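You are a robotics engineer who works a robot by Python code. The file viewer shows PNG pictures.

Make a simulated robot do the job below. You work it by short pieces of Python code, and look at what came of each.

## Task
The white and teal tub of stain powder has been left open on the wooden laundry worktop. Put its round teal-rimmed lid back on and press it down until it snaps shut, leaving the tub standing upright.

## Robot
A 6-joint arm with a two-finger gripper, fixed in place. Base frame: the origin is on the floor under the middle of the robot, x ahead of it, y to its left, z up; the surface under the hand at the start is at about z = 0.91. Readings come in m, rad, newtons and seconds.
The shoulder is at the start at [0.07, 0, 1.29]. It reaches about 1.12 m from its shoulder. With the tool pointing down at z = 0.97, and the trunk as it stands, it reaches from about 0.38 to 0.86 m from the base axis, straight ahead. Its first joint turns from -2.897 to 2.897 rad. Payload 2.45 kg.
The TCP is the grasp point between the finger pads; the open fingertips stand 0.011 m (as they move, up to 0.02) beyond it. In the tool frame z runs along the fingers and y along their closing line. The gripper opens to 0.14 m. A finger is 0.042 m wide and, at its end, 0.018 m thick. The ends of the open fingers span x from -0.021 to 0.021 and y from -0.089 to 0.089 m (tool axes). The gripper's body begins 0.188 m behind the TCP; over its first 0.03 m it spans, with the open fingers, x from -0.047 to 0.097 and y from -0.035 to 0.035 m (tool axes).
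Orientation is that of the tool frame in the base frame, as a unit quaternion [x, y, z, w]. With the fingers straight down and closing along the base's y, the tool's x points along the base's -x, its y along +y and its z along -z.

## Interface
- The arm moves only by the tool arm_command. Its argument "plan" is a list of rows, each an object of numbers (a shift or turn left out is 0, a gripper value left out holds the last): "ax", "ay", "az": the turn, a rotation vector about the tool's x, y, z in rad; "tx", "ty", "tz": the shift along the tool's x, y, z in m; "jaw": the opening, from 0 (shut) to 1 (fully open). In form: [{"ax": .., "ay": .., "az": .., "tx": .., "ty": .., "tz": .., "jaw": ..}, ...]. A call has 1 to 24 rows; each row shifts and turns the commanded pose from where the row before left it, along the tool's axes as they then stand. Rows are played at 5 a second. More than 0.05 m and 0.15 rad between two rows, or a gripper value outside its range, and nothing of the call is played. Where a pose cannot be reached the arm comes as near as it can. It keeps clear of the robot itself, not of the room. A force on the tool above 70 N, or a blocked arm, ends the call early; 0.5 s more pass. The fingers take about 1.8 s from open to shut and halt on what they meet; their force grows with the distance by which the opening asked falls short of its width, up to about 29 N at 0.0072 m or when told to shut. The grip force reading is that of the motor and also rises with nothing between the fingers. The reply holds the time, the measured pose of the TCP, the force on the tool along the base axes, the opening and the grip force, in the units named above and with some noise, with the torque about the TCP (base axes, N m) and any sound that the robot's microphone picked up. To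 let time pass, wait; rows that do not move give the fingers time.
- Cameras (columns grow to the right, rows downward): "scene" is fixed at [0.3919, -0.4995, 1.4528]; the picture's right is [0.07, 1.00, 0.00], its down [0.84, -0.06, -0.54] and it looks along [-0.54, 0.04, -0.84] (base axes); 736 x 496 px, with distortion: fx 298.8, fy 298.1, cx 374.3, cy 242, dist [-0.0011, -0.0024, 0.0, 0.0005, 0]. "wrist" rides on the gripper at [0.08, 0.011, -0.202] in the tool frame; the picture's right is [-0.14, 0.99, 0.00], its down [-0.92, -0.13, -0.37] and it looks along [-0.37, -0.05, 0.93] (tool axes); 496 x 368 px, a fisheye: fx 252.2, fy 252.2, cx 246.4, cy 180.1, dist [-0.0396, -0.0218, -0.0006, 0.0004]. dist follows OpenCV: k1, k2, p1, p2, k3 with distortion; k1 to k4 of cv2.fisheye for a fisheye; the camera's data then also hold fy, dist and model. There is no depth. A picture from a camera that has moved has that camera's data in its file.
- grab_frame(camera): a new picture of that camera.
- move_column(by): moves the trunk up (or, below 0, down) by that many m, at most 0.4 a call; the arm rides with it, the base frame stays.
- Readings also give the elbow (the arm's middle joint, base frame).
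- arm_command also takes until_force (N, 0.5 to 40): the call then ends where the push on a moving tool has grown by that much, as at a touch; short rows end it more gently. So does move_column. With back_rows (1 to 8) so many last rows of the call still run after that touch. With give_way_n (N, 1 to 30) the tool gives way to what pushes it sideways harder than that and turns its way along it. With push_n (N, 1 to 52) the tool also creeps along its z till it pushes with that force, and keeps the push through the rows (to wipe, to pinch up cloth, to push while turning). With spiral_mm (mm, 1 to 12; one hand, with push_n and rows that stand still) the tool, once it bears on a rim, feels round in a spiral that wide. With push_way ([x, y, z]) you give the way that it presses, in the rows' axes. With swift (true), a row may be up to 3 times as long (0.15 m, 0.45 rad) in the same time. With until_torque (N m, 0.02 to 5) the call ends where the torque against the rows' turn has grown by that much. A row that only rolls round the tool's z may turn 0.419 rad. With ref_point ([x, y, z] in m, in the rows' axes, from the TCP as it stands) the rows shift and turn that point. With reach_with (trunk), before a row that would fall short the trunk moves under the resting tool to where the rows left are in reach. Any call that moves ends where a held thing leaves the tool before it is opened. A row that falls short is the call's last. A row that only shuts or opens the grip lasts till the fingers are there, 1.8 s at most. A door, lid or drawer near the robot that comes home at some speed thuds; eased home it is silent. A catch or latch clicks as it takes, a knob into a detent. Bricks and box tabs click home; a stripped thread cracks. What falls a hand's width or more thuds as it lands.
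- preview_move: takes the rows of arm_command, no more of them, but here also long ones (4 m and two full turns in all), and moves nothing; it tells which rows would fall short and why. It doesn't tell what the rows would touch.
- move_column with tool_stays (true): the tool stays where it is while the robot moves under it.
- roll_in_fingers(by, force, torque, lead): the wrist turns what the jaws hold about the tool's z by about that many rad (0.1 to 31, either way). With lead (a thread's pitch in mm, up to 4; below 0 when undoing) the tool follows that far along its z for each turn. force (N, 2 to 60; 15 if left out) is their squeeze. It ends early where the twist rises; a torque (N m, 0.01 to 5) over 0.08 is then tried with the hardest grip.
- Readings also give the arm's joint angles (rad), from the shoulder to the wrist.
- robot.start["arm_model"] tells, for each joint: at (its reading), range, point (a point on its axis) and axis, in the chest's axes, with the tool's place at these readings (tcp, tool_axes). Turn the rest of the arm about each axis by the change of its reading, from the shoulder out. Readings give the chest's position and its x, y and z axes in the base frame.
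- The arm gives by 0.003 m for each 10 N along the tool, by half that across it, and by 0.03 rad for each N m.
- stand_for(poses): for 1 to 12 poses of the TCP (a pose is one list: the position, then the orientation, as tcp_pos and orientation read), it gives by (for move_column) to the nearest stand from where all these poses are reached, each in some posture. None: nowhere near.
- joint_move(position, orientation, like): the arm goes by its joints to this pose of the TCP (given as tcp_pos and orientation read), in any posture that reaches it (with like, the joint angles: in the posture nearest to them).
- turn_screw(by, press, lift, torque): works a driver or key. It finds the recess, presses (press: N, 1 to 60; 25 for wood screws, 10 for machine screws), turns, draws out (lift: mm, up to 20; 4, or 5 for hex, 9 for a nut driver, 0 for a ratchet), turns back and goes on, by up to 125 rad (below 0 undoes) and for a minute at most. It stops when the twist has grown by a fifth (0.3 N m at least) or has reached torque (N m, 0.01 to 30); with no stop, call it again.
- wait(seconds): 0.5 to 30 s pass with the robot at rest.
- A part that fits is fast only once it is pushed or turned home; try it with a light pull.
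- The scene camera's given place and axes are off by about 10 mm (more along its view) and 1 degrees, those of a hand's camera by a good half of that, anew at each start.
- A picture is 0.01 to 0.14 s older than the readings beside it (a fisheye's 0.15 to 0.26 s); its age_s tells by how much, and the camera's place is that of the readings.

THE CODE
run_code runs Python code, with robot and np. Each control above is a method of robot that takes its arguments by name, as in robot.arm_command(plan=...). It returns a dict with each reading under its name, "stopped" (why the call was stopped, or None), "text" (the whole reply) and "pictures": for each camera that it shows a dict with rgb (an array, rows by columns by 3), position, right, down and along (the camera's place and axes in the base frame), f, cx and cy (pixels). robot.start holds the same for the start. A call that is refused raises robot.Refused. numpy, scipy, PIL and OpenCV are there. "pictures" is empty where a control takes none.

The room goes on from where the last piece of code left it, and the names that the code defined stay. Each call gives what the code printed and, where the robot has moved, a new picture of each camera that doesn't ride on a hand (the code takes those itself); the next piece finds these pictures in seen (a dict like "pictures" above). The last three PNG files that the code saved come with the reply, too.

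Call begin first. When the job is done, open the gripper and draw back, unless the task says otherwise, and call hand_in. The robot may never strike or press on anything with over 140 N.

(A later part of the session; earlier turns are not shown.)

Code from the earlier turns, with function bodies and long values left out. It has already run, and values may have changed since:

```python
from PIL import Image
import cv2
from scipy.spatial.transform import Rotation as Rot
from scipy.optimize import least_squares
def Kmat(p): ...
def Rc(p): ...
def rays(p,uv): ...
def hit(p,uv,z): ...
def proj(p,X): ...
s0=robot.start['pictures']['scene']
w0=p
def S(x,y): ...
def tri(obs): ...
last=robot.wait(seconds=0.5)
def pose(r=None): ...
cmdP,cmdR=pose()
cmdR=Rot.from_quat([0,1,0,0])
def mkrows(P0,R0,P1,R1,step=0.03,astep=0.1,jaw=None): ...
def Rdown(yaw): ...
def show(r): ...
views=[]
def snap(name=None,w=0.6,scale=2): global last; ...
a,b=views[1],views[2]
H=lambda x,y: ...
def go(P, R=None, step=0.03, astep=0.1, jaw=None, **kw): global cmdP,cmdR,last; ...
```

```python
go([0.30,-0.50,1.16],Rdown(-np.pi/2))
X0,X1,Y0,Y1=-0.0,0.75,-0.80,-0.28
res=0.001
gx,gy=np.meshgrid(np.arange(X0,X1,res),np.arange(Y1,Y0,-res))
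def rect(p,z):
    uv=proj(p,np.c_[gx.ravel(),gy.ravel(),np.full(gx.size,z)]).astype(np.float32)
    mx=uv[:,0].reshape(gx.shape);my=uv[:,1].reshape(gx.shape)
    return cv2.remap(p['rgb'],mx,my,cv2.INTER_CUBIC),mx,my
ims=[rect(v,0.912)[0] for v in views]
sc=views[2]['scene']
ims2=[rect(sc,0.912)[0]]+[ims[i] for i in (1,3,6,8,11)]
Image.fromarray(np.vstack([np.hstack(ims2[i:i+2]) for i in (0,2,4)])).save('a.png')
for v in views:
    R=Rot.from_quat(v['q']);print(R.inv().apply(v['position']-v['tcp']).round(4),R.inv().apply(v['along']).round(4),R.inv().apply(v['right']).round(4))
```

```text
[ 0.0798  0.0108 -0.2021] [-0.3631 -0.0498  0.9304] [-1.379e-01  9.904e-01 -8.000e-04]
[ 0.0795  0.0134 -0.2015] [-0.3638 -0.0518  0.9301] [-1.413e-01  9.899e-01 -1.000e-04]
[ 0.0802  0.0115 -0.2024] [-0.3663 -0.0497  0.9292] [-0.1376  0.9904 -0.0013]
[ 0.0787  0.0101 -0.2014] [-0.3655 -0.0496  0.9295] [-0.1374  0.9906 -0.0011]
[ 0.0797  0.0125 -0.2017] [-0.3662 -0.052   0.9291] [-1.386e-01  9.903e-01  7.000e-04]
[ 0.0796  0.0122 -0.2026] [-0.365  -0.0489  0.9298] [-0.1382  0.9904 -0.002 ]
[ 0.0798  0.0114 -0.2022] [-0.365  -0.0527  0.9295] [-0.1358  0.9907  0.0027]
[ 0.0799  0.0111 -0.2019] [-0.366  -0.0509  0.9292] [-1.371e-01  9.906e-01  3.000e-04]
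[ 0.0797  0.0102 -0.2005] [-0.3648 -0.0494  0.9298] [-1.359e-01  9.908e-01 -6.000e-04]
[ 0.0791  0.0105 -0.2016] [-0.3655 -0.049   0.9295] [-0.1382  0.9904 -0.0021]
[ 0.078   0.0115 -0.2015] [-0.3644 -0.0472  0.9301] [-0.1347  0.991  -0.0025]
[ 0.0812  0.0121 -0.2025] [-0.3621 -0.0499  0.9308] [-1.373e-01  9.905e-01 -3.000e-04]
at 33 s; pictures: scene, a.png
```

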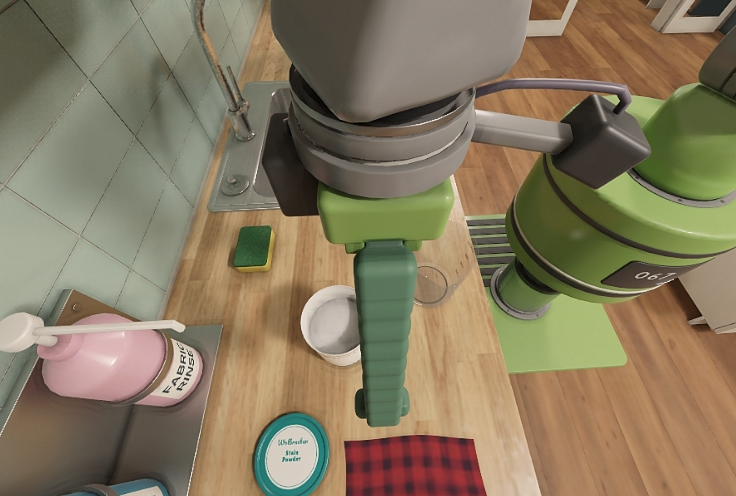

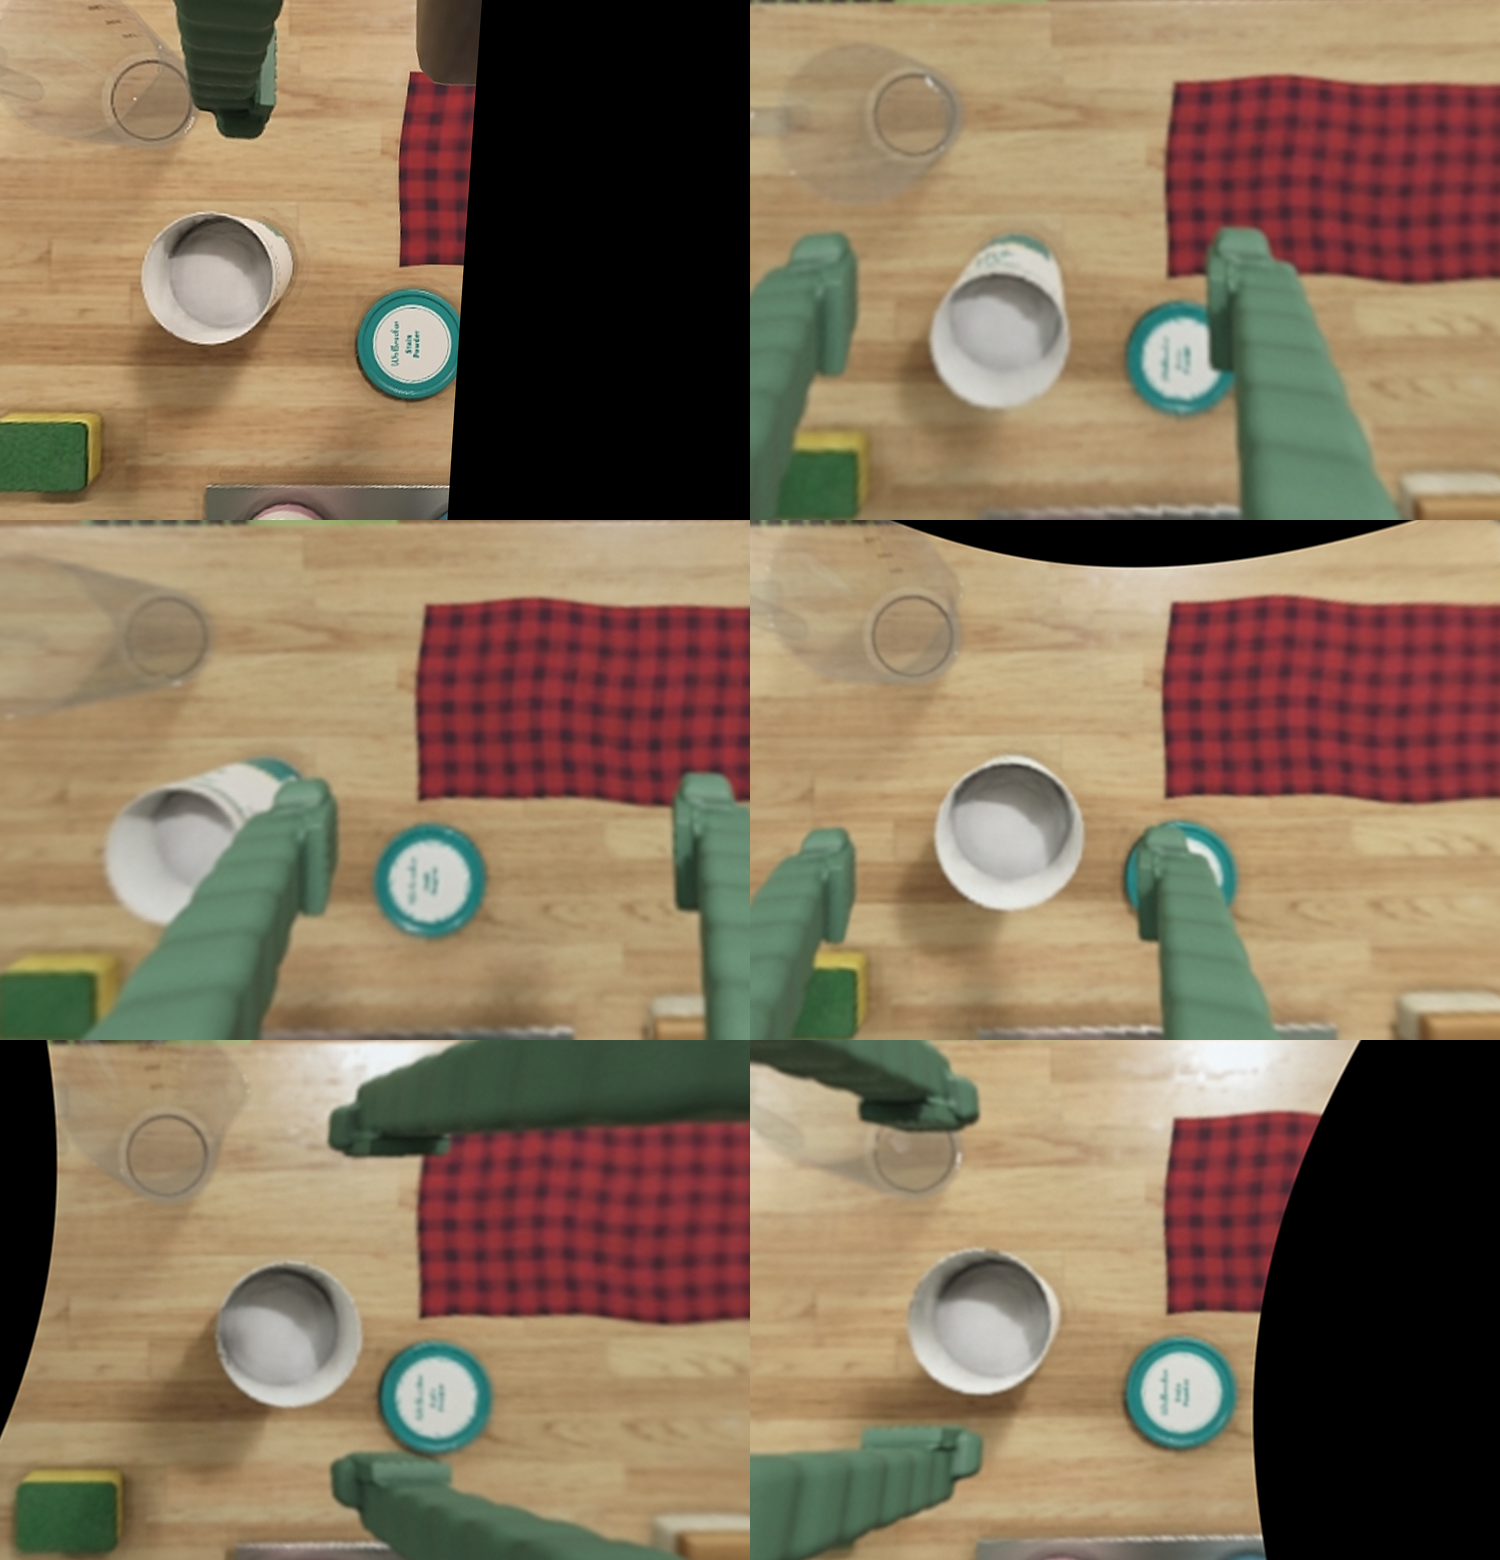

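```python
import copy
def okmask(im):
    hsv=cv2.cvtColor(im,cv2.COLOR_RGB2HSV);h,s,v=[hsv[...,i].astype(int) for i in range(3)]
    wood=(h>=8)&(h<=24)&(s>55)&(v>70)
    cloth=((h<8)|(h>140))&(s>50)&(v>20)
    return wood|cloth
scs=[v['scene'] for v in views]
sc=copy.deepcopy(views[2]['scene'])
scg=copy.deepcopy(sc);scg['position']=sc['position']+np.array([0.018,-0.012,0])
allv=views+[scg]
RS=[rect(v,0.912) for v in allv]
def prep(im,blur=0):
    g=cv2.cvtColor(im,cv2.COLOR_RGB2GRAY).astype(np.float32)
    g=np.log(g+10)
    return cv2.GaussianBlur(g,(0,0),1.5+blur)-cv2.GaussianBlur(g,(0,0),9)
G=[prep(r[0],1.0 if i==12 else 0) for i,r in enumerate(RS)]
M=[]
for r in RS:
    m=okmask(r[0]).astype(np.uint8)
    m=cv2.morphologyEx(m,cv2.MORPH_CLOSE,np.ones((5,5),np.uint8))
    jug=(gx<0.23)&(gy>-0.50); m[jug]=0; m[gy<-0.755]=0; m[gy>-0.30]=0
    M.append(cv2.erode(m,np.ones((9,9),np.uint8)))
hw=18;sr=11
tracks=[]
for cy in range(40,gx.shape[0]-40,22):
  for cx in range(40,gx.shape[1]-40,22):
    av=[i for i in range(13) if M[i][cy-hw:cy+hw+1,cx-hw:cx+hw+1].all()]
    if len(av)<4: continue
    ref=[i for i in (6,4,9,5,7,8,10,11,1,2,3,0) if i in av][0]
    T=G[ref][cy-hw:cy+hw+1,cx-hw:cx+hw+1]
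    dx=cv2.Sobel(T,cv2.CV_32F,1,0)/8;dy=cv2.Sobel(T,cv2.CV_32F,0,1)/8
    ev=np.linalg.eigvalsh(np.array([[np.mean(dx*dx),np.mean(dx*dy)],[np.mean(dx*dy),np.mean(dy*dy)]]))
    if ev[0]<0.08*ev[1] or ev[0]<2e-6: continue
    tr={ref:(RS[ref][1][cy,cx],RS[ref][2][cy,cx])}
    for i in av:
        if i==ref: continue
        c=cv2.matchTemplate(G[i][cy-hw-sr:cy+hw+sr+1,cx-hw-sr:cx+hw+sr+1],T,cv2.TM_CCOEFF_NORMED)
        y,x=np.unravel_index(c.argmax(),c.shape)
        if c[y,x]<0.8 or x in(0,2*sr) or y in(0,2*sr): continue
        ox=0.5*(c[y,x-1]-c[y,x+1])/(c[y,x-1]-2*c[y,x]+c[y,x+1]);oy=0.5*(c[y-1,x]-c[y+1,x])/(c[y-1,x]-2*c[y,x]+c[y+1,x])
        P=[X0+(cx+x-sr+ox)*res,Y1-(cy+y-sr+oy)*res,0.912]
        tr[i]=tuple(proj(allv[i],P)[0])
    if len(tr)>=4: tracks.append(((gx[cy,cx],gy[cy,cx]),tr))
print(len(tracks),[sum(i in t[1] for t in tracks) for i in range(13)])
im=RS[6][0].copy()
for (x,y),t in tracks: cv2.circle(im,(int((x-X0)/res),int((Y1-y)/res)),3,(0,0,255),-1)
Image.fromarray(im).save('a.png')
```

```text
264 [208, 185, 190, 209, 203, 218, 223, 139, 184, 227, 145, 100, 92]
at 33 s; pictures: a.png
```

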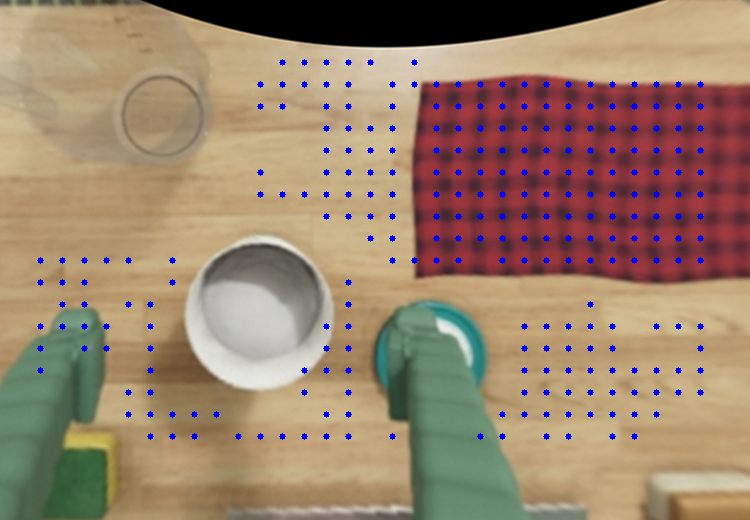

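```python
from scipy.sparse import lil_matrix
def adj(p,mount,own=np.zeros(6)):
    q=dict(p);R=Rc(p)
    R2=R@Rot.from_rotvec(mount[3:]+own[3:]).as_matrix()
    q['position']=p['position']+R@(mount[:3]+own[:3])
    q['right'],q['down'],q['along']=R2.T
    return q
def orth(p):
    u,s,vt=np.linalg.svd(Rc(p));q=dict(p);q['right'],q['down'],q['along']=(u@vt).T;return q
base=[orth(v) for v in views]+[orth(sc)]
NV=12;NT=len(tracks)
iscloth=np.array([(x>0.40 and y>-0.58) for (x,y),t in tracks])
obs=[(np.array([k for k,t in enumerate(tracks) if i in t[1]]),np.array([t[1][i] for t in tracks if i in t[1]],float)) for i in range(13)]
def unpack(x): return x[:6],x[6:12],x[12],x[13:13+6*NV].reshape(NV,6),x[13+6*NV:].reshape(NT,3)
def cams(x):
    m,ms,z,own,P=unpack(x)
    return [adj(base[i],m,own[i]) for i in range(NV)]+[adj(base[12],ms)]
def fres(x):
    m,ms,z,own,P=unpack(x);C=cams(x)
    r=[((proj(C[i],P[obs[i][0]])-obs[i][1])/0.25).ravel() for i in range(13)]
    r.append((own/np.array([.0007]*3+[.002]*3)).ravel())
    r.append((P[:,2]-z-0.002*iscloth)/np.where(iscloth,0.003,0.0003))
    r.append(m/np.array([.006]*3+[.012]*3));r.append(ms/np.array([.015]*3+[.02]*3))
    return np.concatenate(r)
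x0=np.r_[np.zeros(12),0.912,np.zeros(6*NV),np.array([[x,y,0.912] for (x,y),t in tracks]).ravel()]
n=len(fres(x0));Sp=lil_matrix((n,len(x0)),dtype=int);k=0;o=13+6*NV
for i in range(13):
    for t in obs[i][0]:
        for d in range(2):
            if i<12: Sp[k,:6]=1;Sp[k,13+6*i:19+6*i]=1
            else: Sp[k,6:12]=1
            Sp[k,o+3*t:o+3*t+3]=1;k+=1
for j in range(6*NV): Sp[k,13+j]=1;k+=1
for t in range(NT): Sp[k,12]=1;Sp[k,o+3*t+2]=1;k+=1
for j in range(12): Sp[k,j]=1;k+=1
from scipy.optimize._numdiff import approx_derivative,group_columns
Sp=Sp.tocsr();grp=group_columns(Sp)
x=x0.copy();nobs=2*sum(len(o_[0]) for o_ in obs)
for it in range(15):
    r=fres(x);J=approx_derivative(fres,x,method='2-point',abs_step=1e-6,sparsity=(Sp,grp))
    w=np.ones(n)
    if it>1: w[:nobs]=1/(1+(r[:nobs]/2)**2)
    A=(J.T@J.multiply(w[:,None])).toarray();g=J.T@(w*r)
    x=x-np.linalg.solve(A,g)
cov=np.linalg.inv(A)
m,ms,zt,own,P=unpack(x)
print('mount',m.round(4),np.sqrt(np.diag(cov))[:6].round(4));print('scene',ms.round(4),np.sqrt(np.diag(cov))[6:12].round(4));print('z',zt,np.sqrt(cov[12,12]))
print('med res',np.median(abs(fres(x)[:nobs]))*0.25);print(own.round(4))
print(P[iscloth,2].mean()-zt)
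C=cams(x);MOUNT=m.copy();MS=ms.copy()
```

```text
mount [ 0.0023  0.0008  0.0011  0.0074 -0.0042  0.0122] [0.0004 0.0021 0.0052 0.0007 0.0012 0.0025]
scene [-0.0088  0.0075 -0.0115 -0.0119 -0.004  -0.002 ] [0.0013 0.0031 0.0047 0.0015 0.0023 0.0024]
z 0.908026948746922 0.0056635756981987
med res 0.03281854679994467
[[-0.0001  0.0002 -0.0002 -0.0013  0.0007 -0.0012]
 [-0.0006  0.0003 -0.     -0.0005  0.0016 -0.0005]
 [-0.      0.     -0.0001 -0.0003 -0.0005 -0.001 ]
 [ 0.      0.0003 -0.0003 -0.0009 -0.0001 -0.0007]
 [ 0.0002 -0.0002 -0.0004  0.0009  0.0008  0.0003]
 [-0.0001  0.0005  0.0004  0.0009 -0.0008 -0.0003]
 [ 0.0003 -0.0007  0.0003  0.0012  0.0006  0.0017]
 [ 0.0004 -0.0002 -0.0002  0.0008 -0.0004  0.001 ]
 [-0.0002  0.     -0.0003 -0.0007  0.0006 -0.0015]
 [ 0.0003 -0.0003  0.0006  0.0002 -0.0004  0.0005]
 [-0.0003  0.      0.0002  0.0005 -0.0018  0.001 ]
 [ 0.0002 -0.     -0.     -0.0008 -0.0004  0.001 ]]
0.0014297531166559407
at 33 s; pictures: none, as the robot has not moved
```

```python
from scipy.ndimage import map_coordinates,gaussian_filter1d
def circ(c,r,th): return np.c_[c[0]+r*np.cos(th),c[1]+r*np.sin(th),np.full(len(th),c[2])]
def samp(p,uv): return np.stack([map_coordinates(p['rgb'][...,k].astype(float),[uv[:,1],uv[:,0]],order=3,prefilter=True,mode='nearest') for k in range(3)],1)
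def edges(p,c,r,feat,check,span=0.007,N=72,sel=None):
    th=np.linspace(0,2*np.pi,N,endpoint=False);rs=np.linspace(-span,span,57)
    pts=np.concatenate([circ(c,r+d,th) for d in rs]);uv=proj(p,pts)
    col=samp(p,uv).reshape(len(rs),N,3);uv=uv.reshape(len(rs),N,2);out=[]
    for j in range(N):
        if sel is not None and not sel(th[j]): continue
        if uv[:,j].min()<2 or uv[:,j,0].max()>p['rgb'].shape[1]-3 or uv[:,j,1].max()>p['rgb'].shape[0]-3: continue
        f=feat(col[:,j]);g=gaussian_filter1d(f,2,order=1,mode='nearest');k=g.argmax()
        if k<6 or k>50 or not check(col[max(k-12,0),j],col[min(k+14,56),j]): continue
        o=0.5*(g[k-1]-g[k+1])/(g[k-1]-2*g[k]+g[k+1])
        out.append(uv[k,j]+o*(uv[k+1,j]-uv[k-1,j])/2)
    return np.array(out).reshape(-1,2)
iswood=lambda c:c[0]>c[1]+8 and c[1]>c[2]+12
iswhite=lambda c:c.min()>120 and c[0]-c[2]<35 and c[0]>c[1]-12
isteal=lambda c:c[1]>c[0]+25 and c[2]>c[0]+25 and c[2]>c[1]-22
def fitc(E,x0,fixz=None):
    def f(x):
        z=x[2] if fixz is None else fixz
        return np.concatenate([np.linalg.norm(hit(p,e,z)[:,:2]-x[:2],axis=1)-x[3] for p,e in E if len(e)])*1000
    s=least_squares(f,x0,loss='soft_l1',f_scale=0.3,x_scale=0.001)
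    return s.x,np.median(abs(s.fun))
def tubedges(p,t):
    cam=p['position']
    def sel(a):
        n=np.array([np.cos(a),np.sin(a)]);return (cam[:2]-t[:2])@n<t[3]-0.005
    return edges(p,t[:3],t[3],lambda c:-c[:,2],lambda i,o:iswhite(i) and iswood(o),sel=sel)
t=np.array([0.259,-0.56,1.03,0.051])
for it in range(4):
    E=[(p,tubedges(p,t)) for p in C];t,e=fitc(E,t);print(t.round(4),e,[len(e) for p,e in E])
for p,e in E:
    if len(e)>20: print(fitc([(p,e)],t,t[2])[0].round(4),end=' ')
TUB=t.copy()
l=np.array([0.431,-0.632,0.918,0.04])
for it in range(4):
    E=[(p,edges(p,l[:3],l[3],lambda c:-c[:,0],lambda i,o:iswhite(i) and isteal(o))) for p in C];l,e=fitc(E,l)
print('\nlabel',l.round(4),e,[len(e) for p,e in E]);LAB=l.copy()
l[3]=0.055
for it in range(4):
    E=[(p,edges(p,l[:3],l[3],lambda c:c[:,0],lambda i,o:isteal(i) and iswood(o))) for p in C];l,e=fitc(E,l)
print('outer',l.round(4),e,[len(e) for p,e in E]);LID=l.copy()
im=cv2.resize(sc['rgb'],None,fx=6,fy=6,interpolation=cv2.INTER_CUBIC)
th=np.linspace(0,6.283,60)
for c in (TUB,LAB,LID):
    for u in proj(C[12],circ(c,c[3],th)): cv2.circle(im,tuple(np.round((u+.5)*6-.5).astype(int)),1,(255,0,0),-1)
Image.fromarray(im[270*6:,235*6:400*6]).save('a.png')
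```

```text
[ 0.2648 -0.5566  1.0334  0.0522] 0.24051810310859664 [26, 37, 16, 30, 26, 35, 39, 32, 29, 40, 47, 44, 37]
[ 0.2648 -0.5565  1.0334  0.0523] 0.24263990481857012 [25, 41, 16, 29, 27, 44, 50, 48, 53, 47, 47, 48, 36]
[ 0.2648 -0.5565  1.0334  0.0523] 0.24441495622027493 [25, 41, 16, 29, 27, 44, 50, 48, 53, 47, 47, 48, 35]
[ 0.2648 -0.5565  1.0334  0.0523] 0.24458415569822423 [25, 41, 16, 29, 27, 44, 50, 48, 53, 47, 47, 48, 35]
[ 0.2647 -0.5561  1.0334  0.0526] [ 0.2646 -0.5564  2.2378  0.0524] [ 0.2658 -0.5564  2.2366  0.053 ] [ 0.265  -0.5564  2.2378  0.0523] [ 0.2646 -0.5567  1.0334  0.0522] [ 0.2647 -0.5568  1.0334  0.0521] [ 0.2649 -0.5562  1.0334  0.0523] [ 0.2648 -0.5563  1.0334  0.0524] [ 0.2647 -0.5568  1.0334  0.0521] [ 0.2646 -0.5568  1.0328  0.0523] [ 0.2647 -0.5565  1.0328  0.0525] [ 0.265  -0.5561  1.0334  0.0521] 
label [ 0.4306 -0.6358  0.9142  0.0395] 0.08471887706222939 [0, 0, 0, 0, 1, 0, 0, 2, 0, 0, 0, 0, 61]
outer [ 0.4301 -0.6364  0.912   0.0562] 0.6056558197206838 [7, 27, 54, 51, 67, 16, 34, 39, 37, 21, 52, 44, 28]
at 33 s; pictures: a.png
```

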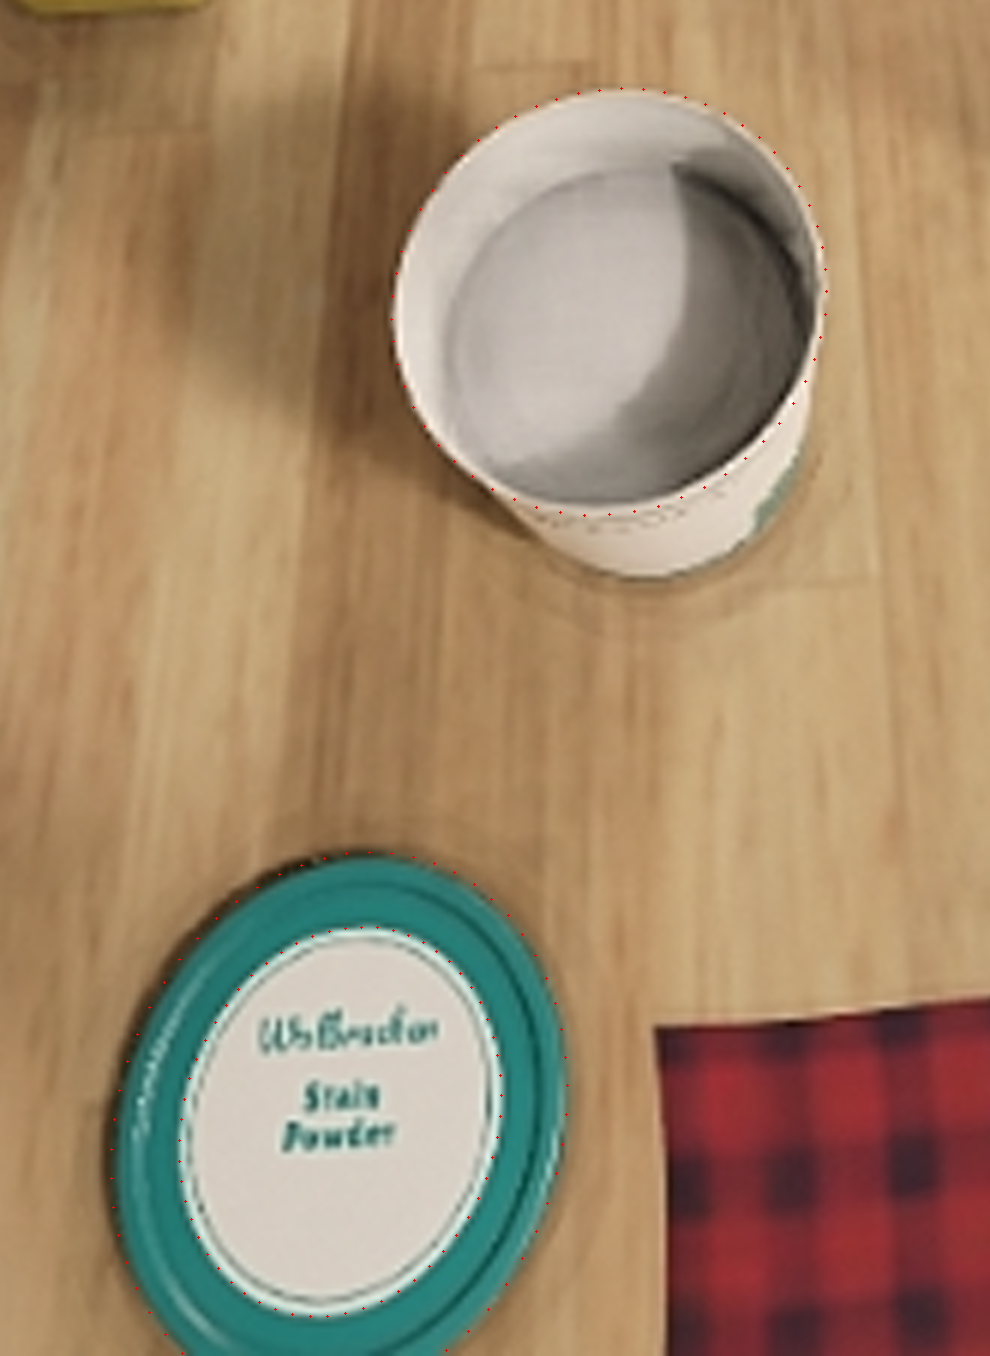

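```python
RG=Rdown(-np.pi/2)
go([0.32,-0.43,1.12],RG,jaw=0.775);show(last)
go([0.32,-0.43,0.955],RG);last=robot.wait(seconds=0.5);show(last)
snap('a.png')
last=robot.arm_command(plan=[dict(tz=0.002)]*22,until_force=3);print(last['text'])
last=robot.wait(seconds=1.0);print(last['text'])
```

```text
{'time_s': 34.0, 'tcp_pos': [0.3201, -0.4289, 1.1203], 'orientation': [0.707, 0.707, 0.0, 0.002], 'contact_force': [0.8, 0.0, 1.1], 'moment': [0.03, 0.03, -0.01], 'gripper_width': 0.1088, 'gripper_force': 0.0, 'stopped': None}
{'time_s': 36.3, 'tcp_pos': [0.3192, -0.4309, 0.954], 'orientation': [0.708, 0.706, 0.002, -0.001], 'contact_force': [-0.1, 0.5, 0.5], 'moment': [0.03, 0.0, 0.0], 'gripper_width': 0.1088, 'gripper_force': 0.1, 'stopped': None}
time_s: 40.6
tcp_pos: [0.3171, -0.4297, 0.9251]
orientation: [0.708, 0.707, 0.002, -0.002]
contact_force: [0.6, 0.1, 0.2]
moment: [0.01, 0.05, 0.01]
gripper_width: 0.1088
gripper_force: 0.1
joint angles: [1.049, 0.714, 0.0, 2.0, 0.005, 0.431, 0.52]
elbow: [0.2207, -0.2642, 1.5784]
joints allow a turn about the tool's z of: [2.443, -3.491]
trunk travel left (down, up): [-0.1, 0.13]
chest position: [0.0406, 0.0006, 1.2909]
chest axes: [[1.0, 0.0, 0.0], [0.0, 1.0, 0.0], [0.0, 0.0, 1.0]]
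stopped in row 16: the force on the tool changed by as much as was asked; the commanded pose now lies on the row's line, as far along as the tool got
time_s: 41.6
tcp_pos: [0.3171, -0.4297, 0.9251]
orientation: [0.708, 0.707, 0.002, -0.002]
contact_force: [1.6, 0.8, 0.1]
mean force: [0.11, -0.18, -0.04]
moment: [0.02, -0.02, 0.01]
gripper_width: 0.1088
gripper_force: 0.1
joint angles: [1.049, 0.714, 0.0, 2.0, 0.007, 0.431, 0.518]
elbow: [0.2207, -0.2642, 1.5784]
trunk travel left (down, up): [-0.1, 0.13]
chest position: [0.0406, 0.0006, 1.2909]
chest axes: [[1.0, 0.0, 0.0], [0.0, 1.0, 0.0], [0.0, 0.0, 1.0]]
at 42 s; pictures: scene, a.png
```

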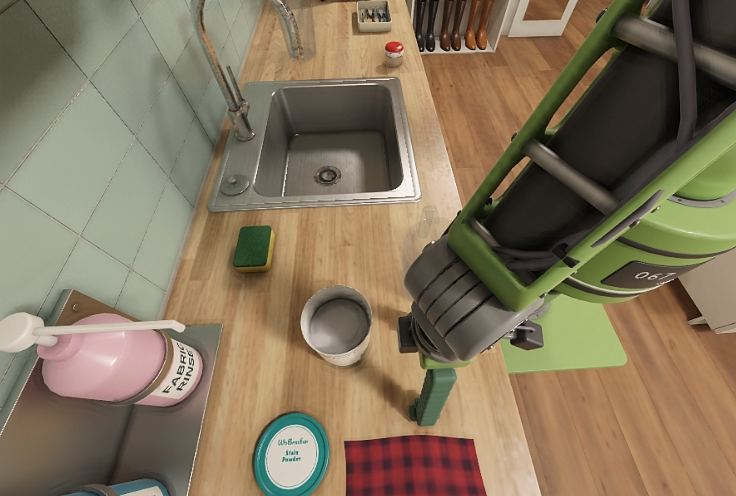

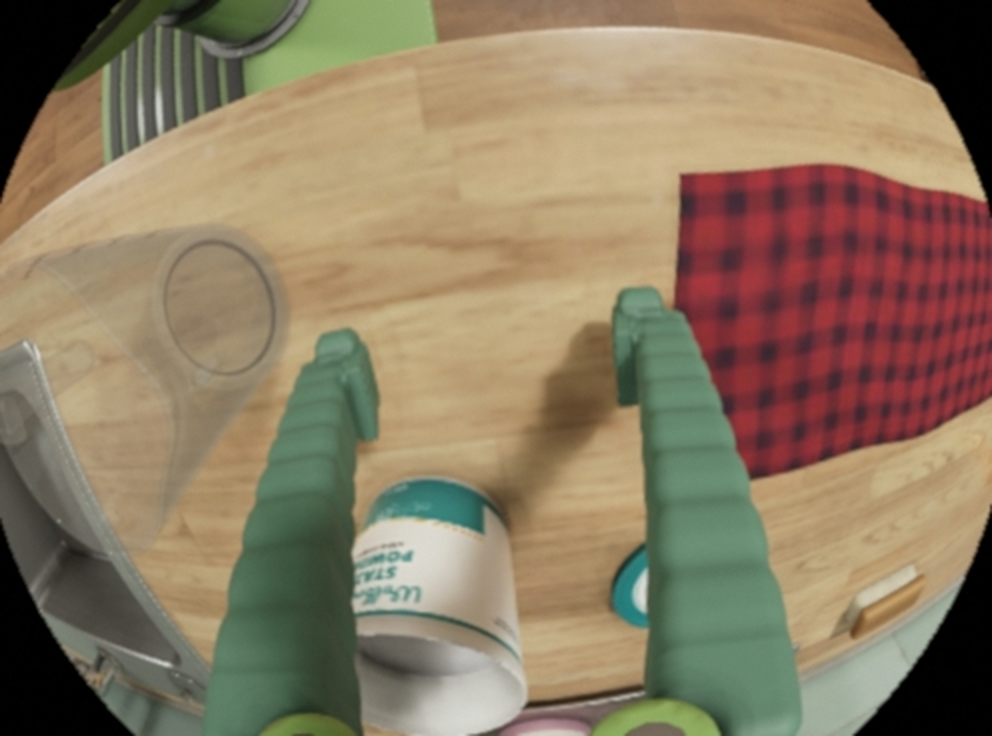

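```python
def mean_read(n=3):
    global last
    Ps=[];Qs=[];Fs=[];Ms=[]
    for i in range(n):
        last=robot.wait(seconds=0.5);Ps.append(last['tcp_pos']);Qs.append(last['orientation']);Fs.append(last['mean force']);Ms.append(last['moment'])
    return np.mean(Ps,0),Rot.from_quat(Qs).mean(),np.mean(Fs,0),np.mean(Ms,0)
for i in range(8):
    last=robot.arm_command(plan=[dict(tz=0.0005)])
    P_,R_,F_,M_=mean_read(1);print(P_,F_,M_)
    if F_[2]>4: break
pt=snap('a.png')
last=robot.arm_command(plan=[dict(tz=-0.01)]*3);show(last)
```

```text
[ 0.3174 -0.4297  0.925 ] [-2.1   0.    2.46] [-0.03  0.06  0.  ]
[ 0.3174 -0.4297  0.925 ] [-2.08  0.11  2.51] [-0.04  0.05 -0.02]
[ 0.3174 -0.4297  0.925 ] [-3.37  0.51  5.28] [-0.01  0.04  0.  ]
{'time_s': 45.9, 'tcp_pos': [0.3197, -0.4299, 0.9548], 'orientation': [0.709, 0.706, 0.003, -0.001], 'contact_force': [-0.7, -0.2, 0.0], 'moment': [0.0, 0.0, 0.01], 'gripper_width': 0.1089, 'gripper_force': 0.1, 'stopped': None}
at 46 s; pictures: scene, a.png
```

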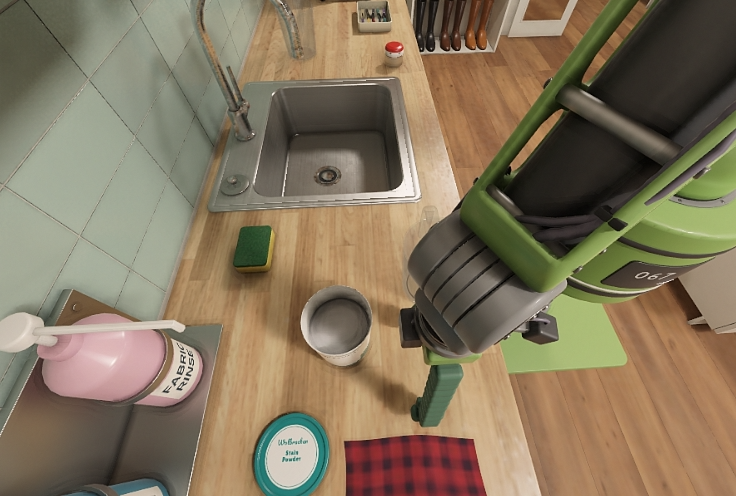

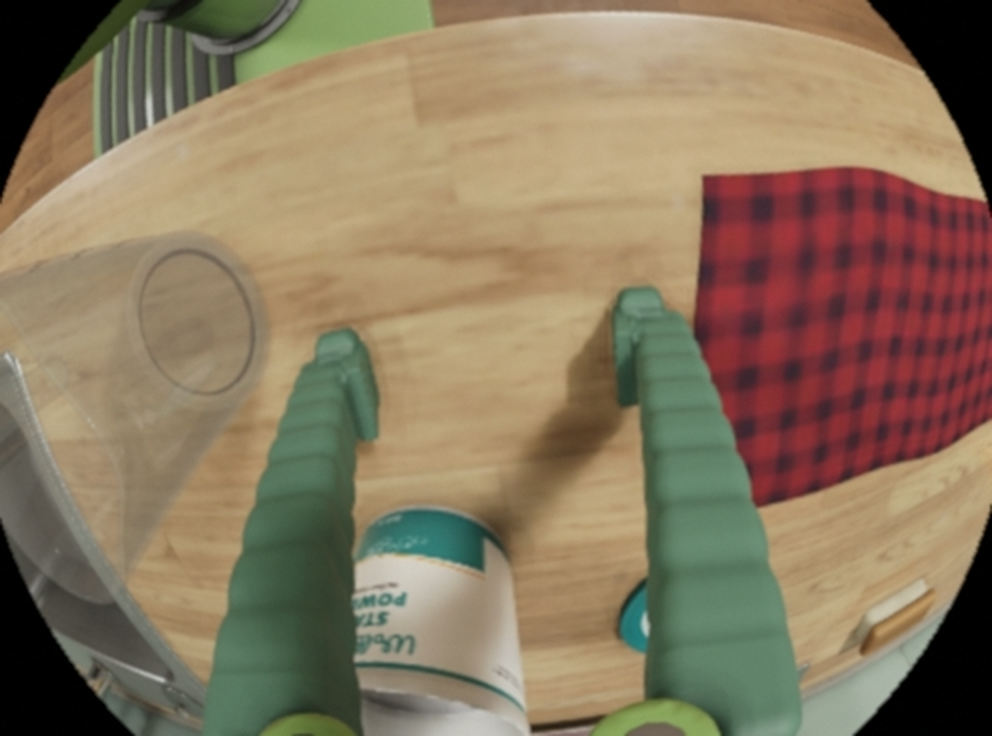

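```python
RG=Rdown(np.radians(-100))
go([0.43,-0.46,0.96],RG,jaw=0.91);show(last)
go([0.43,-0.59,0.96],RG,step=0.02);show(last)
go([0.43,-0.636,0.955],RG,step=0.005,until_force=6);show(last)
pl=snap('a.png')
print(mean_read(2))
```

```text
{'time_s': 47.2, 'tcp_pos': [0.4318, -0.461, 0.958], 'orientation': [0.764, 0.645, -0.002, -0.001], 'contact_force': [0.8, 0.5, -1.6], 'moment': [0.04, 0.02, -0.01], 'gripper_width': 0.1268, 'gripper_force': 0.0, 'stopped': None}
{'time_s': 49.0, 'tcp_pos': [0.4262, -0.5887, 0.9601], 'orientation': [0.768, 0.64, 0.002, -0.001], 'contact_force': [0.6, 0.4, 0.1], 'moment': [0.03, 0.01, -0.02], 'gripper_width': 0.1268, 'gripper_force': 0.1, 'stopped': None}
{'time_s': 51.4, 'tcp_pos': [0.4316, -0.6372, 0.9548], 'orientation': [0.765, 0.644, -0.002, 0.002], 'contact_force': [0.4, 0.3, -0.6], 'moment': [-0.01, 0.0, 0.0], 'gripper_width': 0.1268, 'gripper_force': 0.0, 'stopped': None}
(array([ 0.4315, -0.637 ,  0.955 ]), Rotation.from_matrix(array([[ 1.70494285e-01,  9.85358546e-01, -4.84015004e-04],
                            [ 9.85342546e-01, -1.70494285e-01, -5.63617472e-03],
                            [-5.63617472e-03,  4.84015004e-04, -9.99984000e-01]])), array([ 0.045,  0.06 , -0.02 ]), array([0.02, 0.01, 0.02]))
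at 53 s; pictures: scene, a.png
```

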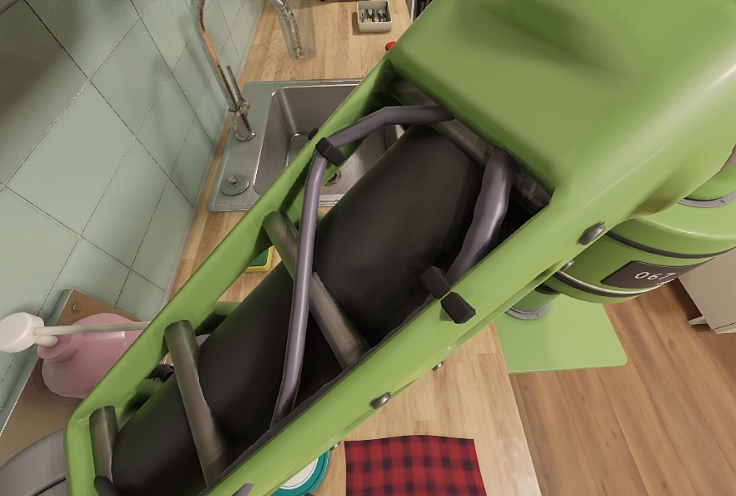

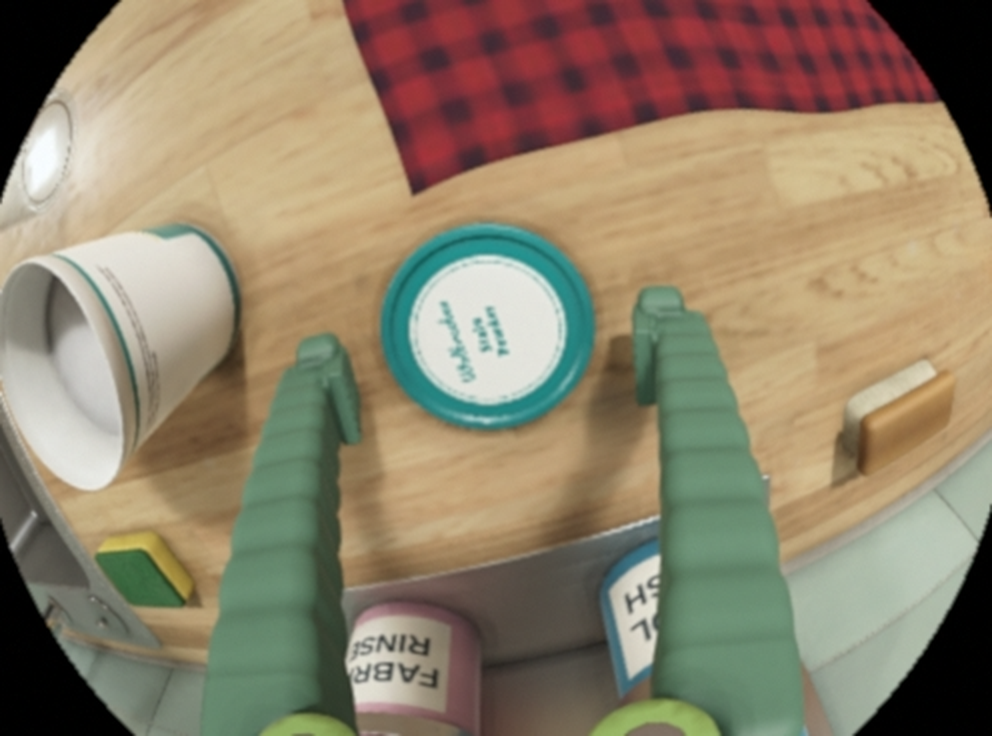

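```python
def cal(p): return adj(orth(p),MOUNT)
iswhite2=lambda c:c.min()>120 and abs(c[0]-c[2])<40
def lidfit(p,l,zl,zo):
    l=np.array(l,float);a=np.r_[l[:2],zl,0.0395];b=np.r_[l[:2],zo,0.055]
    for it in range(3):
        e=edges(p,a[:3],a[3],lambda c:-c[:,0],lambda i,o:iswhite2(i) and isteal(o),span=0.005);a,ea=fitc([(p,e)],a,zl);a[2]=zl;na=len(e)
        e=edges(p,b[:3],b[3],lambda c:c[:,0],lambda i,o:isteal(i) and not isteal(o) and o[0]>o[1]-8,span=0.005);b,eb=fitc([(p,e)],b,zo);b[2]=zo
    return a.round(4),round(ea,2),na,b.round(4),round(eb,2),len(e)
print(lidfit(cal(pl),LID,0.915,0.913))
l=np.array([0.4305,-0.636,0.915,0.0395])
CC=C+[cal(pl)]
for it in range(3):
    E=[(p,edges(p,l[:3],l[3],lambda c:-c[:,0],lambda i,o:iswhite2(i) and isteal(o))) for p in CC];l,e=fitc(E,l)
print('label',l.round(4),e,[len(e) for p,e in E])
def fine(P,R,tol=0.0006,n=4,**kw):
    global last,cmdP,cmdR
    for i in range(n):
        P0,R0,F,Mm=mean_read(1)
        d=np.array(P)-P0;a=(R0.inv()*R).as_rotvec()
        if np.abs(d).max()<tol and np.linalg.norm(a)<0.004: break
        t=R0.inv().apply(d)*0.8;a=a*0.7
        last=robot.arm_command(plan=[dict(tx=t[0]/2,ty=t[1]/2,tz=t[2]/2,ax=a[0]/2,ay=a[1]/2,az=a[2]/2)]*2,**kw)
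    P0,R0,F,Mm=mean_read(1)
    print('err mm',((P0-P)*1000).round(1),'rot',(R.inv()*R0).as_rotvec().round(4),'F',F)
    cmdP=np.array(P);cmdR=R
go([0.4303,-0.636,0.932],RG,step=0.003,until_force=5);show(last)
fine([0.4303,-0.636,0.9285],RG)
pl=snap('a.png',scale=2)
print(lidfit(cal(pl),LID,0.915,0.913))
```

```text
(array([ 0.4315, -0.6349,  0.915 ,  0.0398]), np.float64(0.07), 72, array([ 0.4313, -0.6359,  0.913 ,  0.0552]), np.float64(0.32), 66)
label [ 0.4305 -0.6355  0.9153  0.04  ] 0.2456963775168651 [11, 57, 72, 72, 72, 23, 19, 72, 72, 25, 72, 72, 63, 72]
{'time_s': 55.0, 'tcp_pos': [0.4294, -0.6356, 0.9317], 'orientation': [0.765, 0.644, 0.002, -0.001], 'contact_force': [0.2, 0.2, -0.6], 'moment': [0.01, -0.02, -0.02], 'gripper_width': 0.1268, 'gripper_force': 0.1, 'stopped': None}
err mm [-0.6  0.5  0.3] rot [ 0.0028 -0.0002 -0.0032] F [-0.06 -0.01  0.15]
(array([ 0.4303, -0.6355,  0.915 ,  0.0399]), np.float64(0.06), 72, array([ 0.4301, -0.6367,  0.913 ,  0.0555]), np.float64(0.31), 69)
at 61 s; pictures: scene, a.png
```

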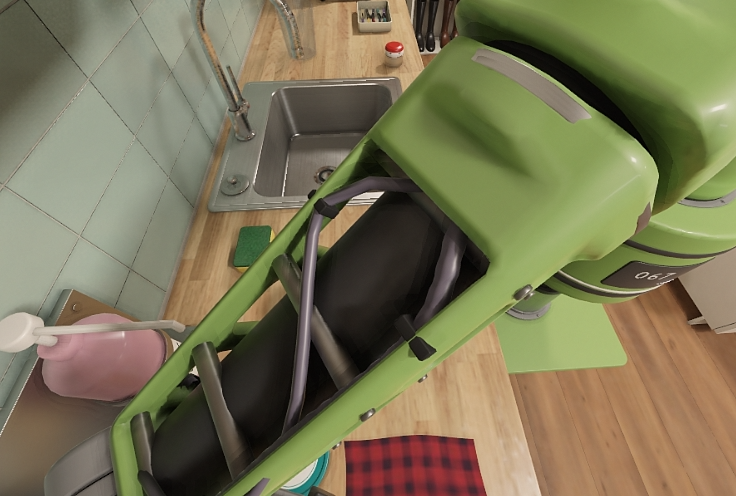

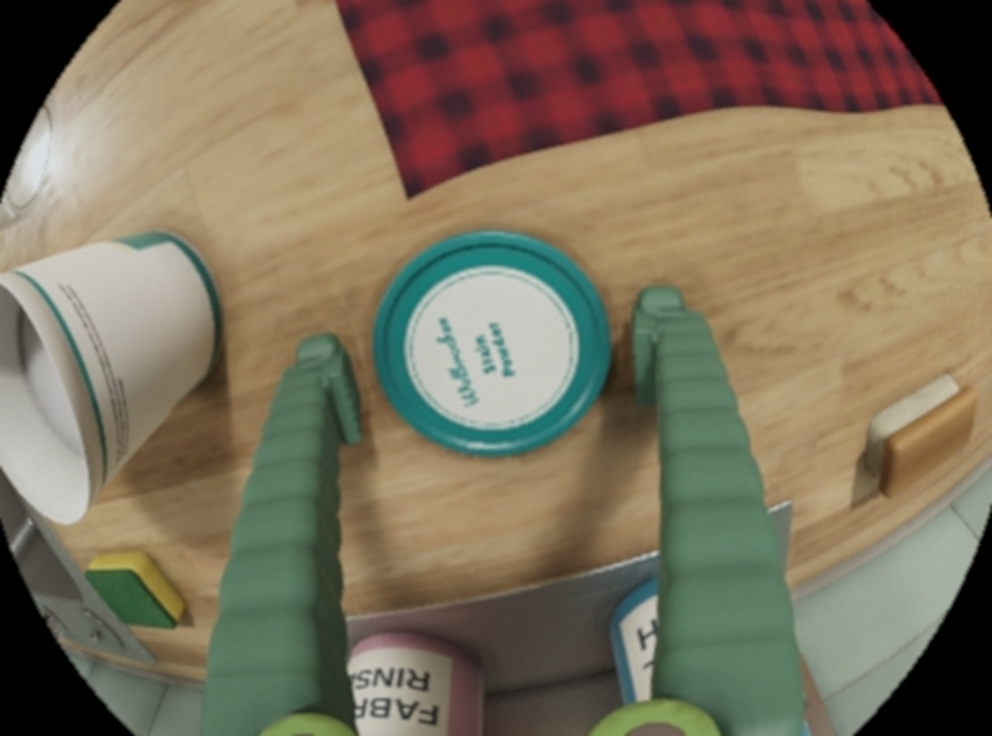

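```python
fine([0.4304,-0.6355,0.9255],RG,tol=0.0005)
last=robot.arm_command(plan=[dict(jaw=j) for j in (0.87,0.84,0.82,0.80,0.80,0.80,0.80)]);show(last)
last=robot.arm_command(plan=[dict(jaw=j) for j in (0.785,0.775,0.765,0.765,0.765,0.765)]);show(last)
print(mean_read(1)[2:],last['gripper_width'],last['gripper_force'])
pl=snap('a.png')
print(lidfit(cal(pl),LID,0.915,0.913))
```

```text
err mm [0.5 0.4 0.7] rot [ 0.0054 -0.0033  0.0053] F [-0.07  0.09  0.5 ]
{'time_s': 67.9, 'tcp_pos': [0.431, -0.6353, 0.9263], 'orientation': [0.768, 0.641, 0.001, -0.004], 'contact_force': [0.5, 0.2, -0.4], 'moment': [-0.02, 0.0, -0.03], 'gripper_width': 0.1125, 'gripper_force': 0.0, 'stopped': None}
{'time_s': 70.4, 'tcp_pos': [0.4313, -0.6371, 0.9306], 'orientation': [0.767, 0.641, 0.004, 0.003], 'contact_force': [-2.3, 0.9, 8.8], 'moment': [-0.08, -0.43, 0.04], 'gripper_width': 0.1073, 'gripper_force': 4.2, 'stopped': None}
(array([-1.74,  1.35,  8.53]), array([-0.05, -0.44,  0.06])) 0.1073 4.0
(array([ 0.4316, -0.6361,  0.915 ,  0.0402]), np.float64(0.18), 72, array([ 0.4312, -0.6373,  0.913 ,  0.0562]), np.float64(0.39), 50)
at 72 s; pictures: scene, a.png
```

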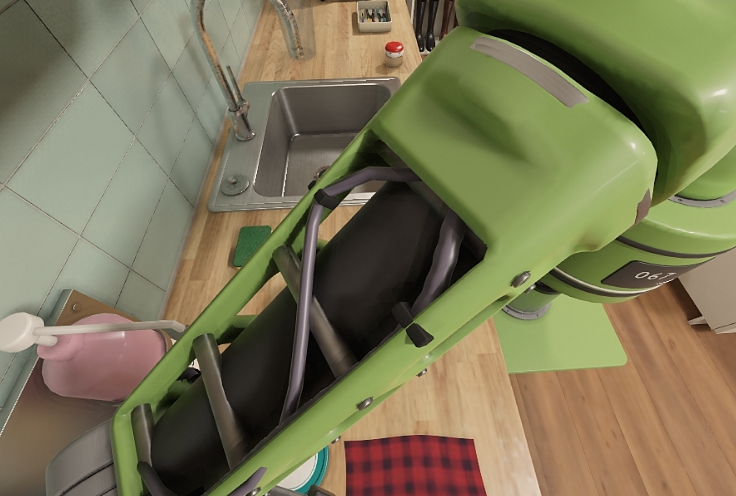

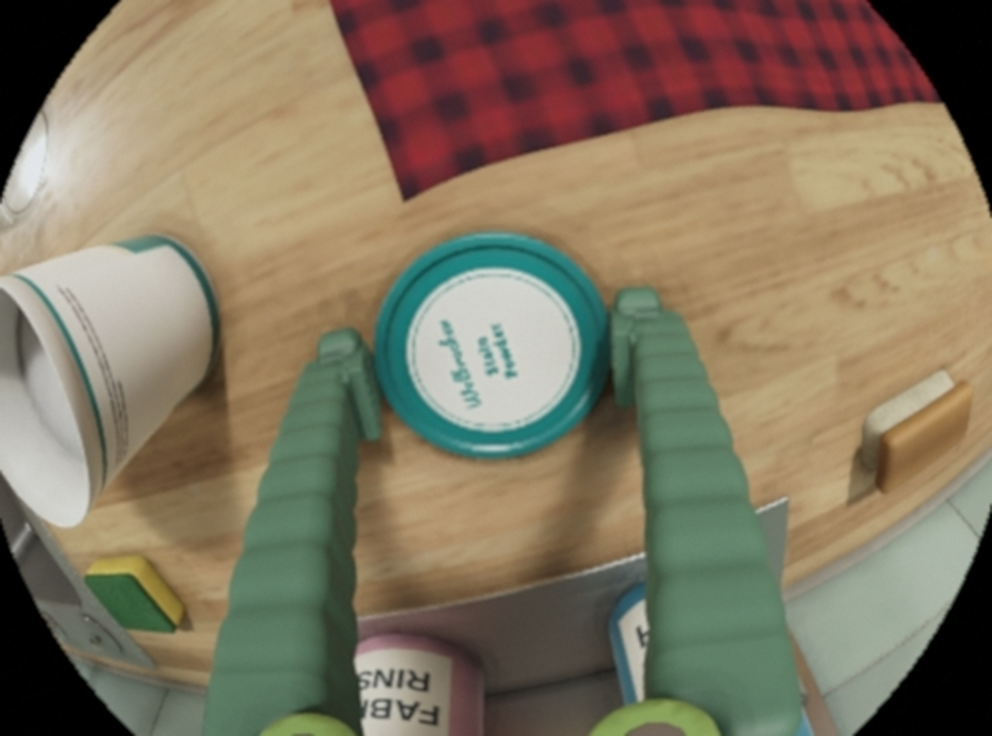

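```python
def crop(p,box,s): return Image.fromarray(p['rgb']).crop(box).resize(((box[2]-box[0])*s,(box[3]-box[1])*s),Image.BICUBIC)
A=crop(views[-2],(140,105,350,240),6);B=crop(views[-1],(140,105,350,240),6)
Image.fromarray(np.vstack([A,B])).save('a.png')
A=crop(s0,(370,170,630,300),5);B=crop(views[11]['scene'],(230,190,490,330),5)
Image.fromarray(np.vstack([A,B])).save('b.png')
def lidpose(p,c0,r=0.0399):
    e=edges(p,c0,r,lambda c:-c[:,0],lambda i,o:iswhite2(i) and isteal(o),span=0.005,N=120)
    d=rays(p,e)
    def f(x):
        n=np.array([x[3],x[4],1]);n/=np.linalg.norm(n)
        t=((x[:3]-p['position'])@n)/(d@n);Q=p['position']+d*t[:,None]
        return (np.linalg.norm(Q-x[:3],axis=1)-r)*1000
    s=least_squares(f,np.r_[c0,0,0],x_scale=[.001]*3+[.01]*2,loss='soft_l1',f_scale=0.2)
    return s.x.round(4),round(np.median(abs(s.fun)),3),len(e)
for v in views[-3:]: print(lidpose(cal(v),np.array([0.4305,-0.6355,0.915])),v['tcp'],v['position'])
```

```text
(array([ 0.4314, -0.6351,  0.9142,  0.0023,  0.0052]), np.float64(0.062), 120) [ 0.4315 -0.6371  0.955 ] [ 0.4571 -0.5578  1.1564]
(array([ 0.4303, -0.6356,  0.9146,  0.002 ,  0.0054]), np.float64(0.045), 120) [ 0.4297 -0.6355  0.9288] [ 0.4553 -0.5581  1.1299]
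(array([ 0.432 , -0.6356,  0.9167,  0.0306, -0.0057]), np.float64(0.053), 120) [ 0.4315 -0.6372  0.9307] [ 0.4538 -0.5578  1.1323]
at 72 s; pictures: a.png, b.png
```

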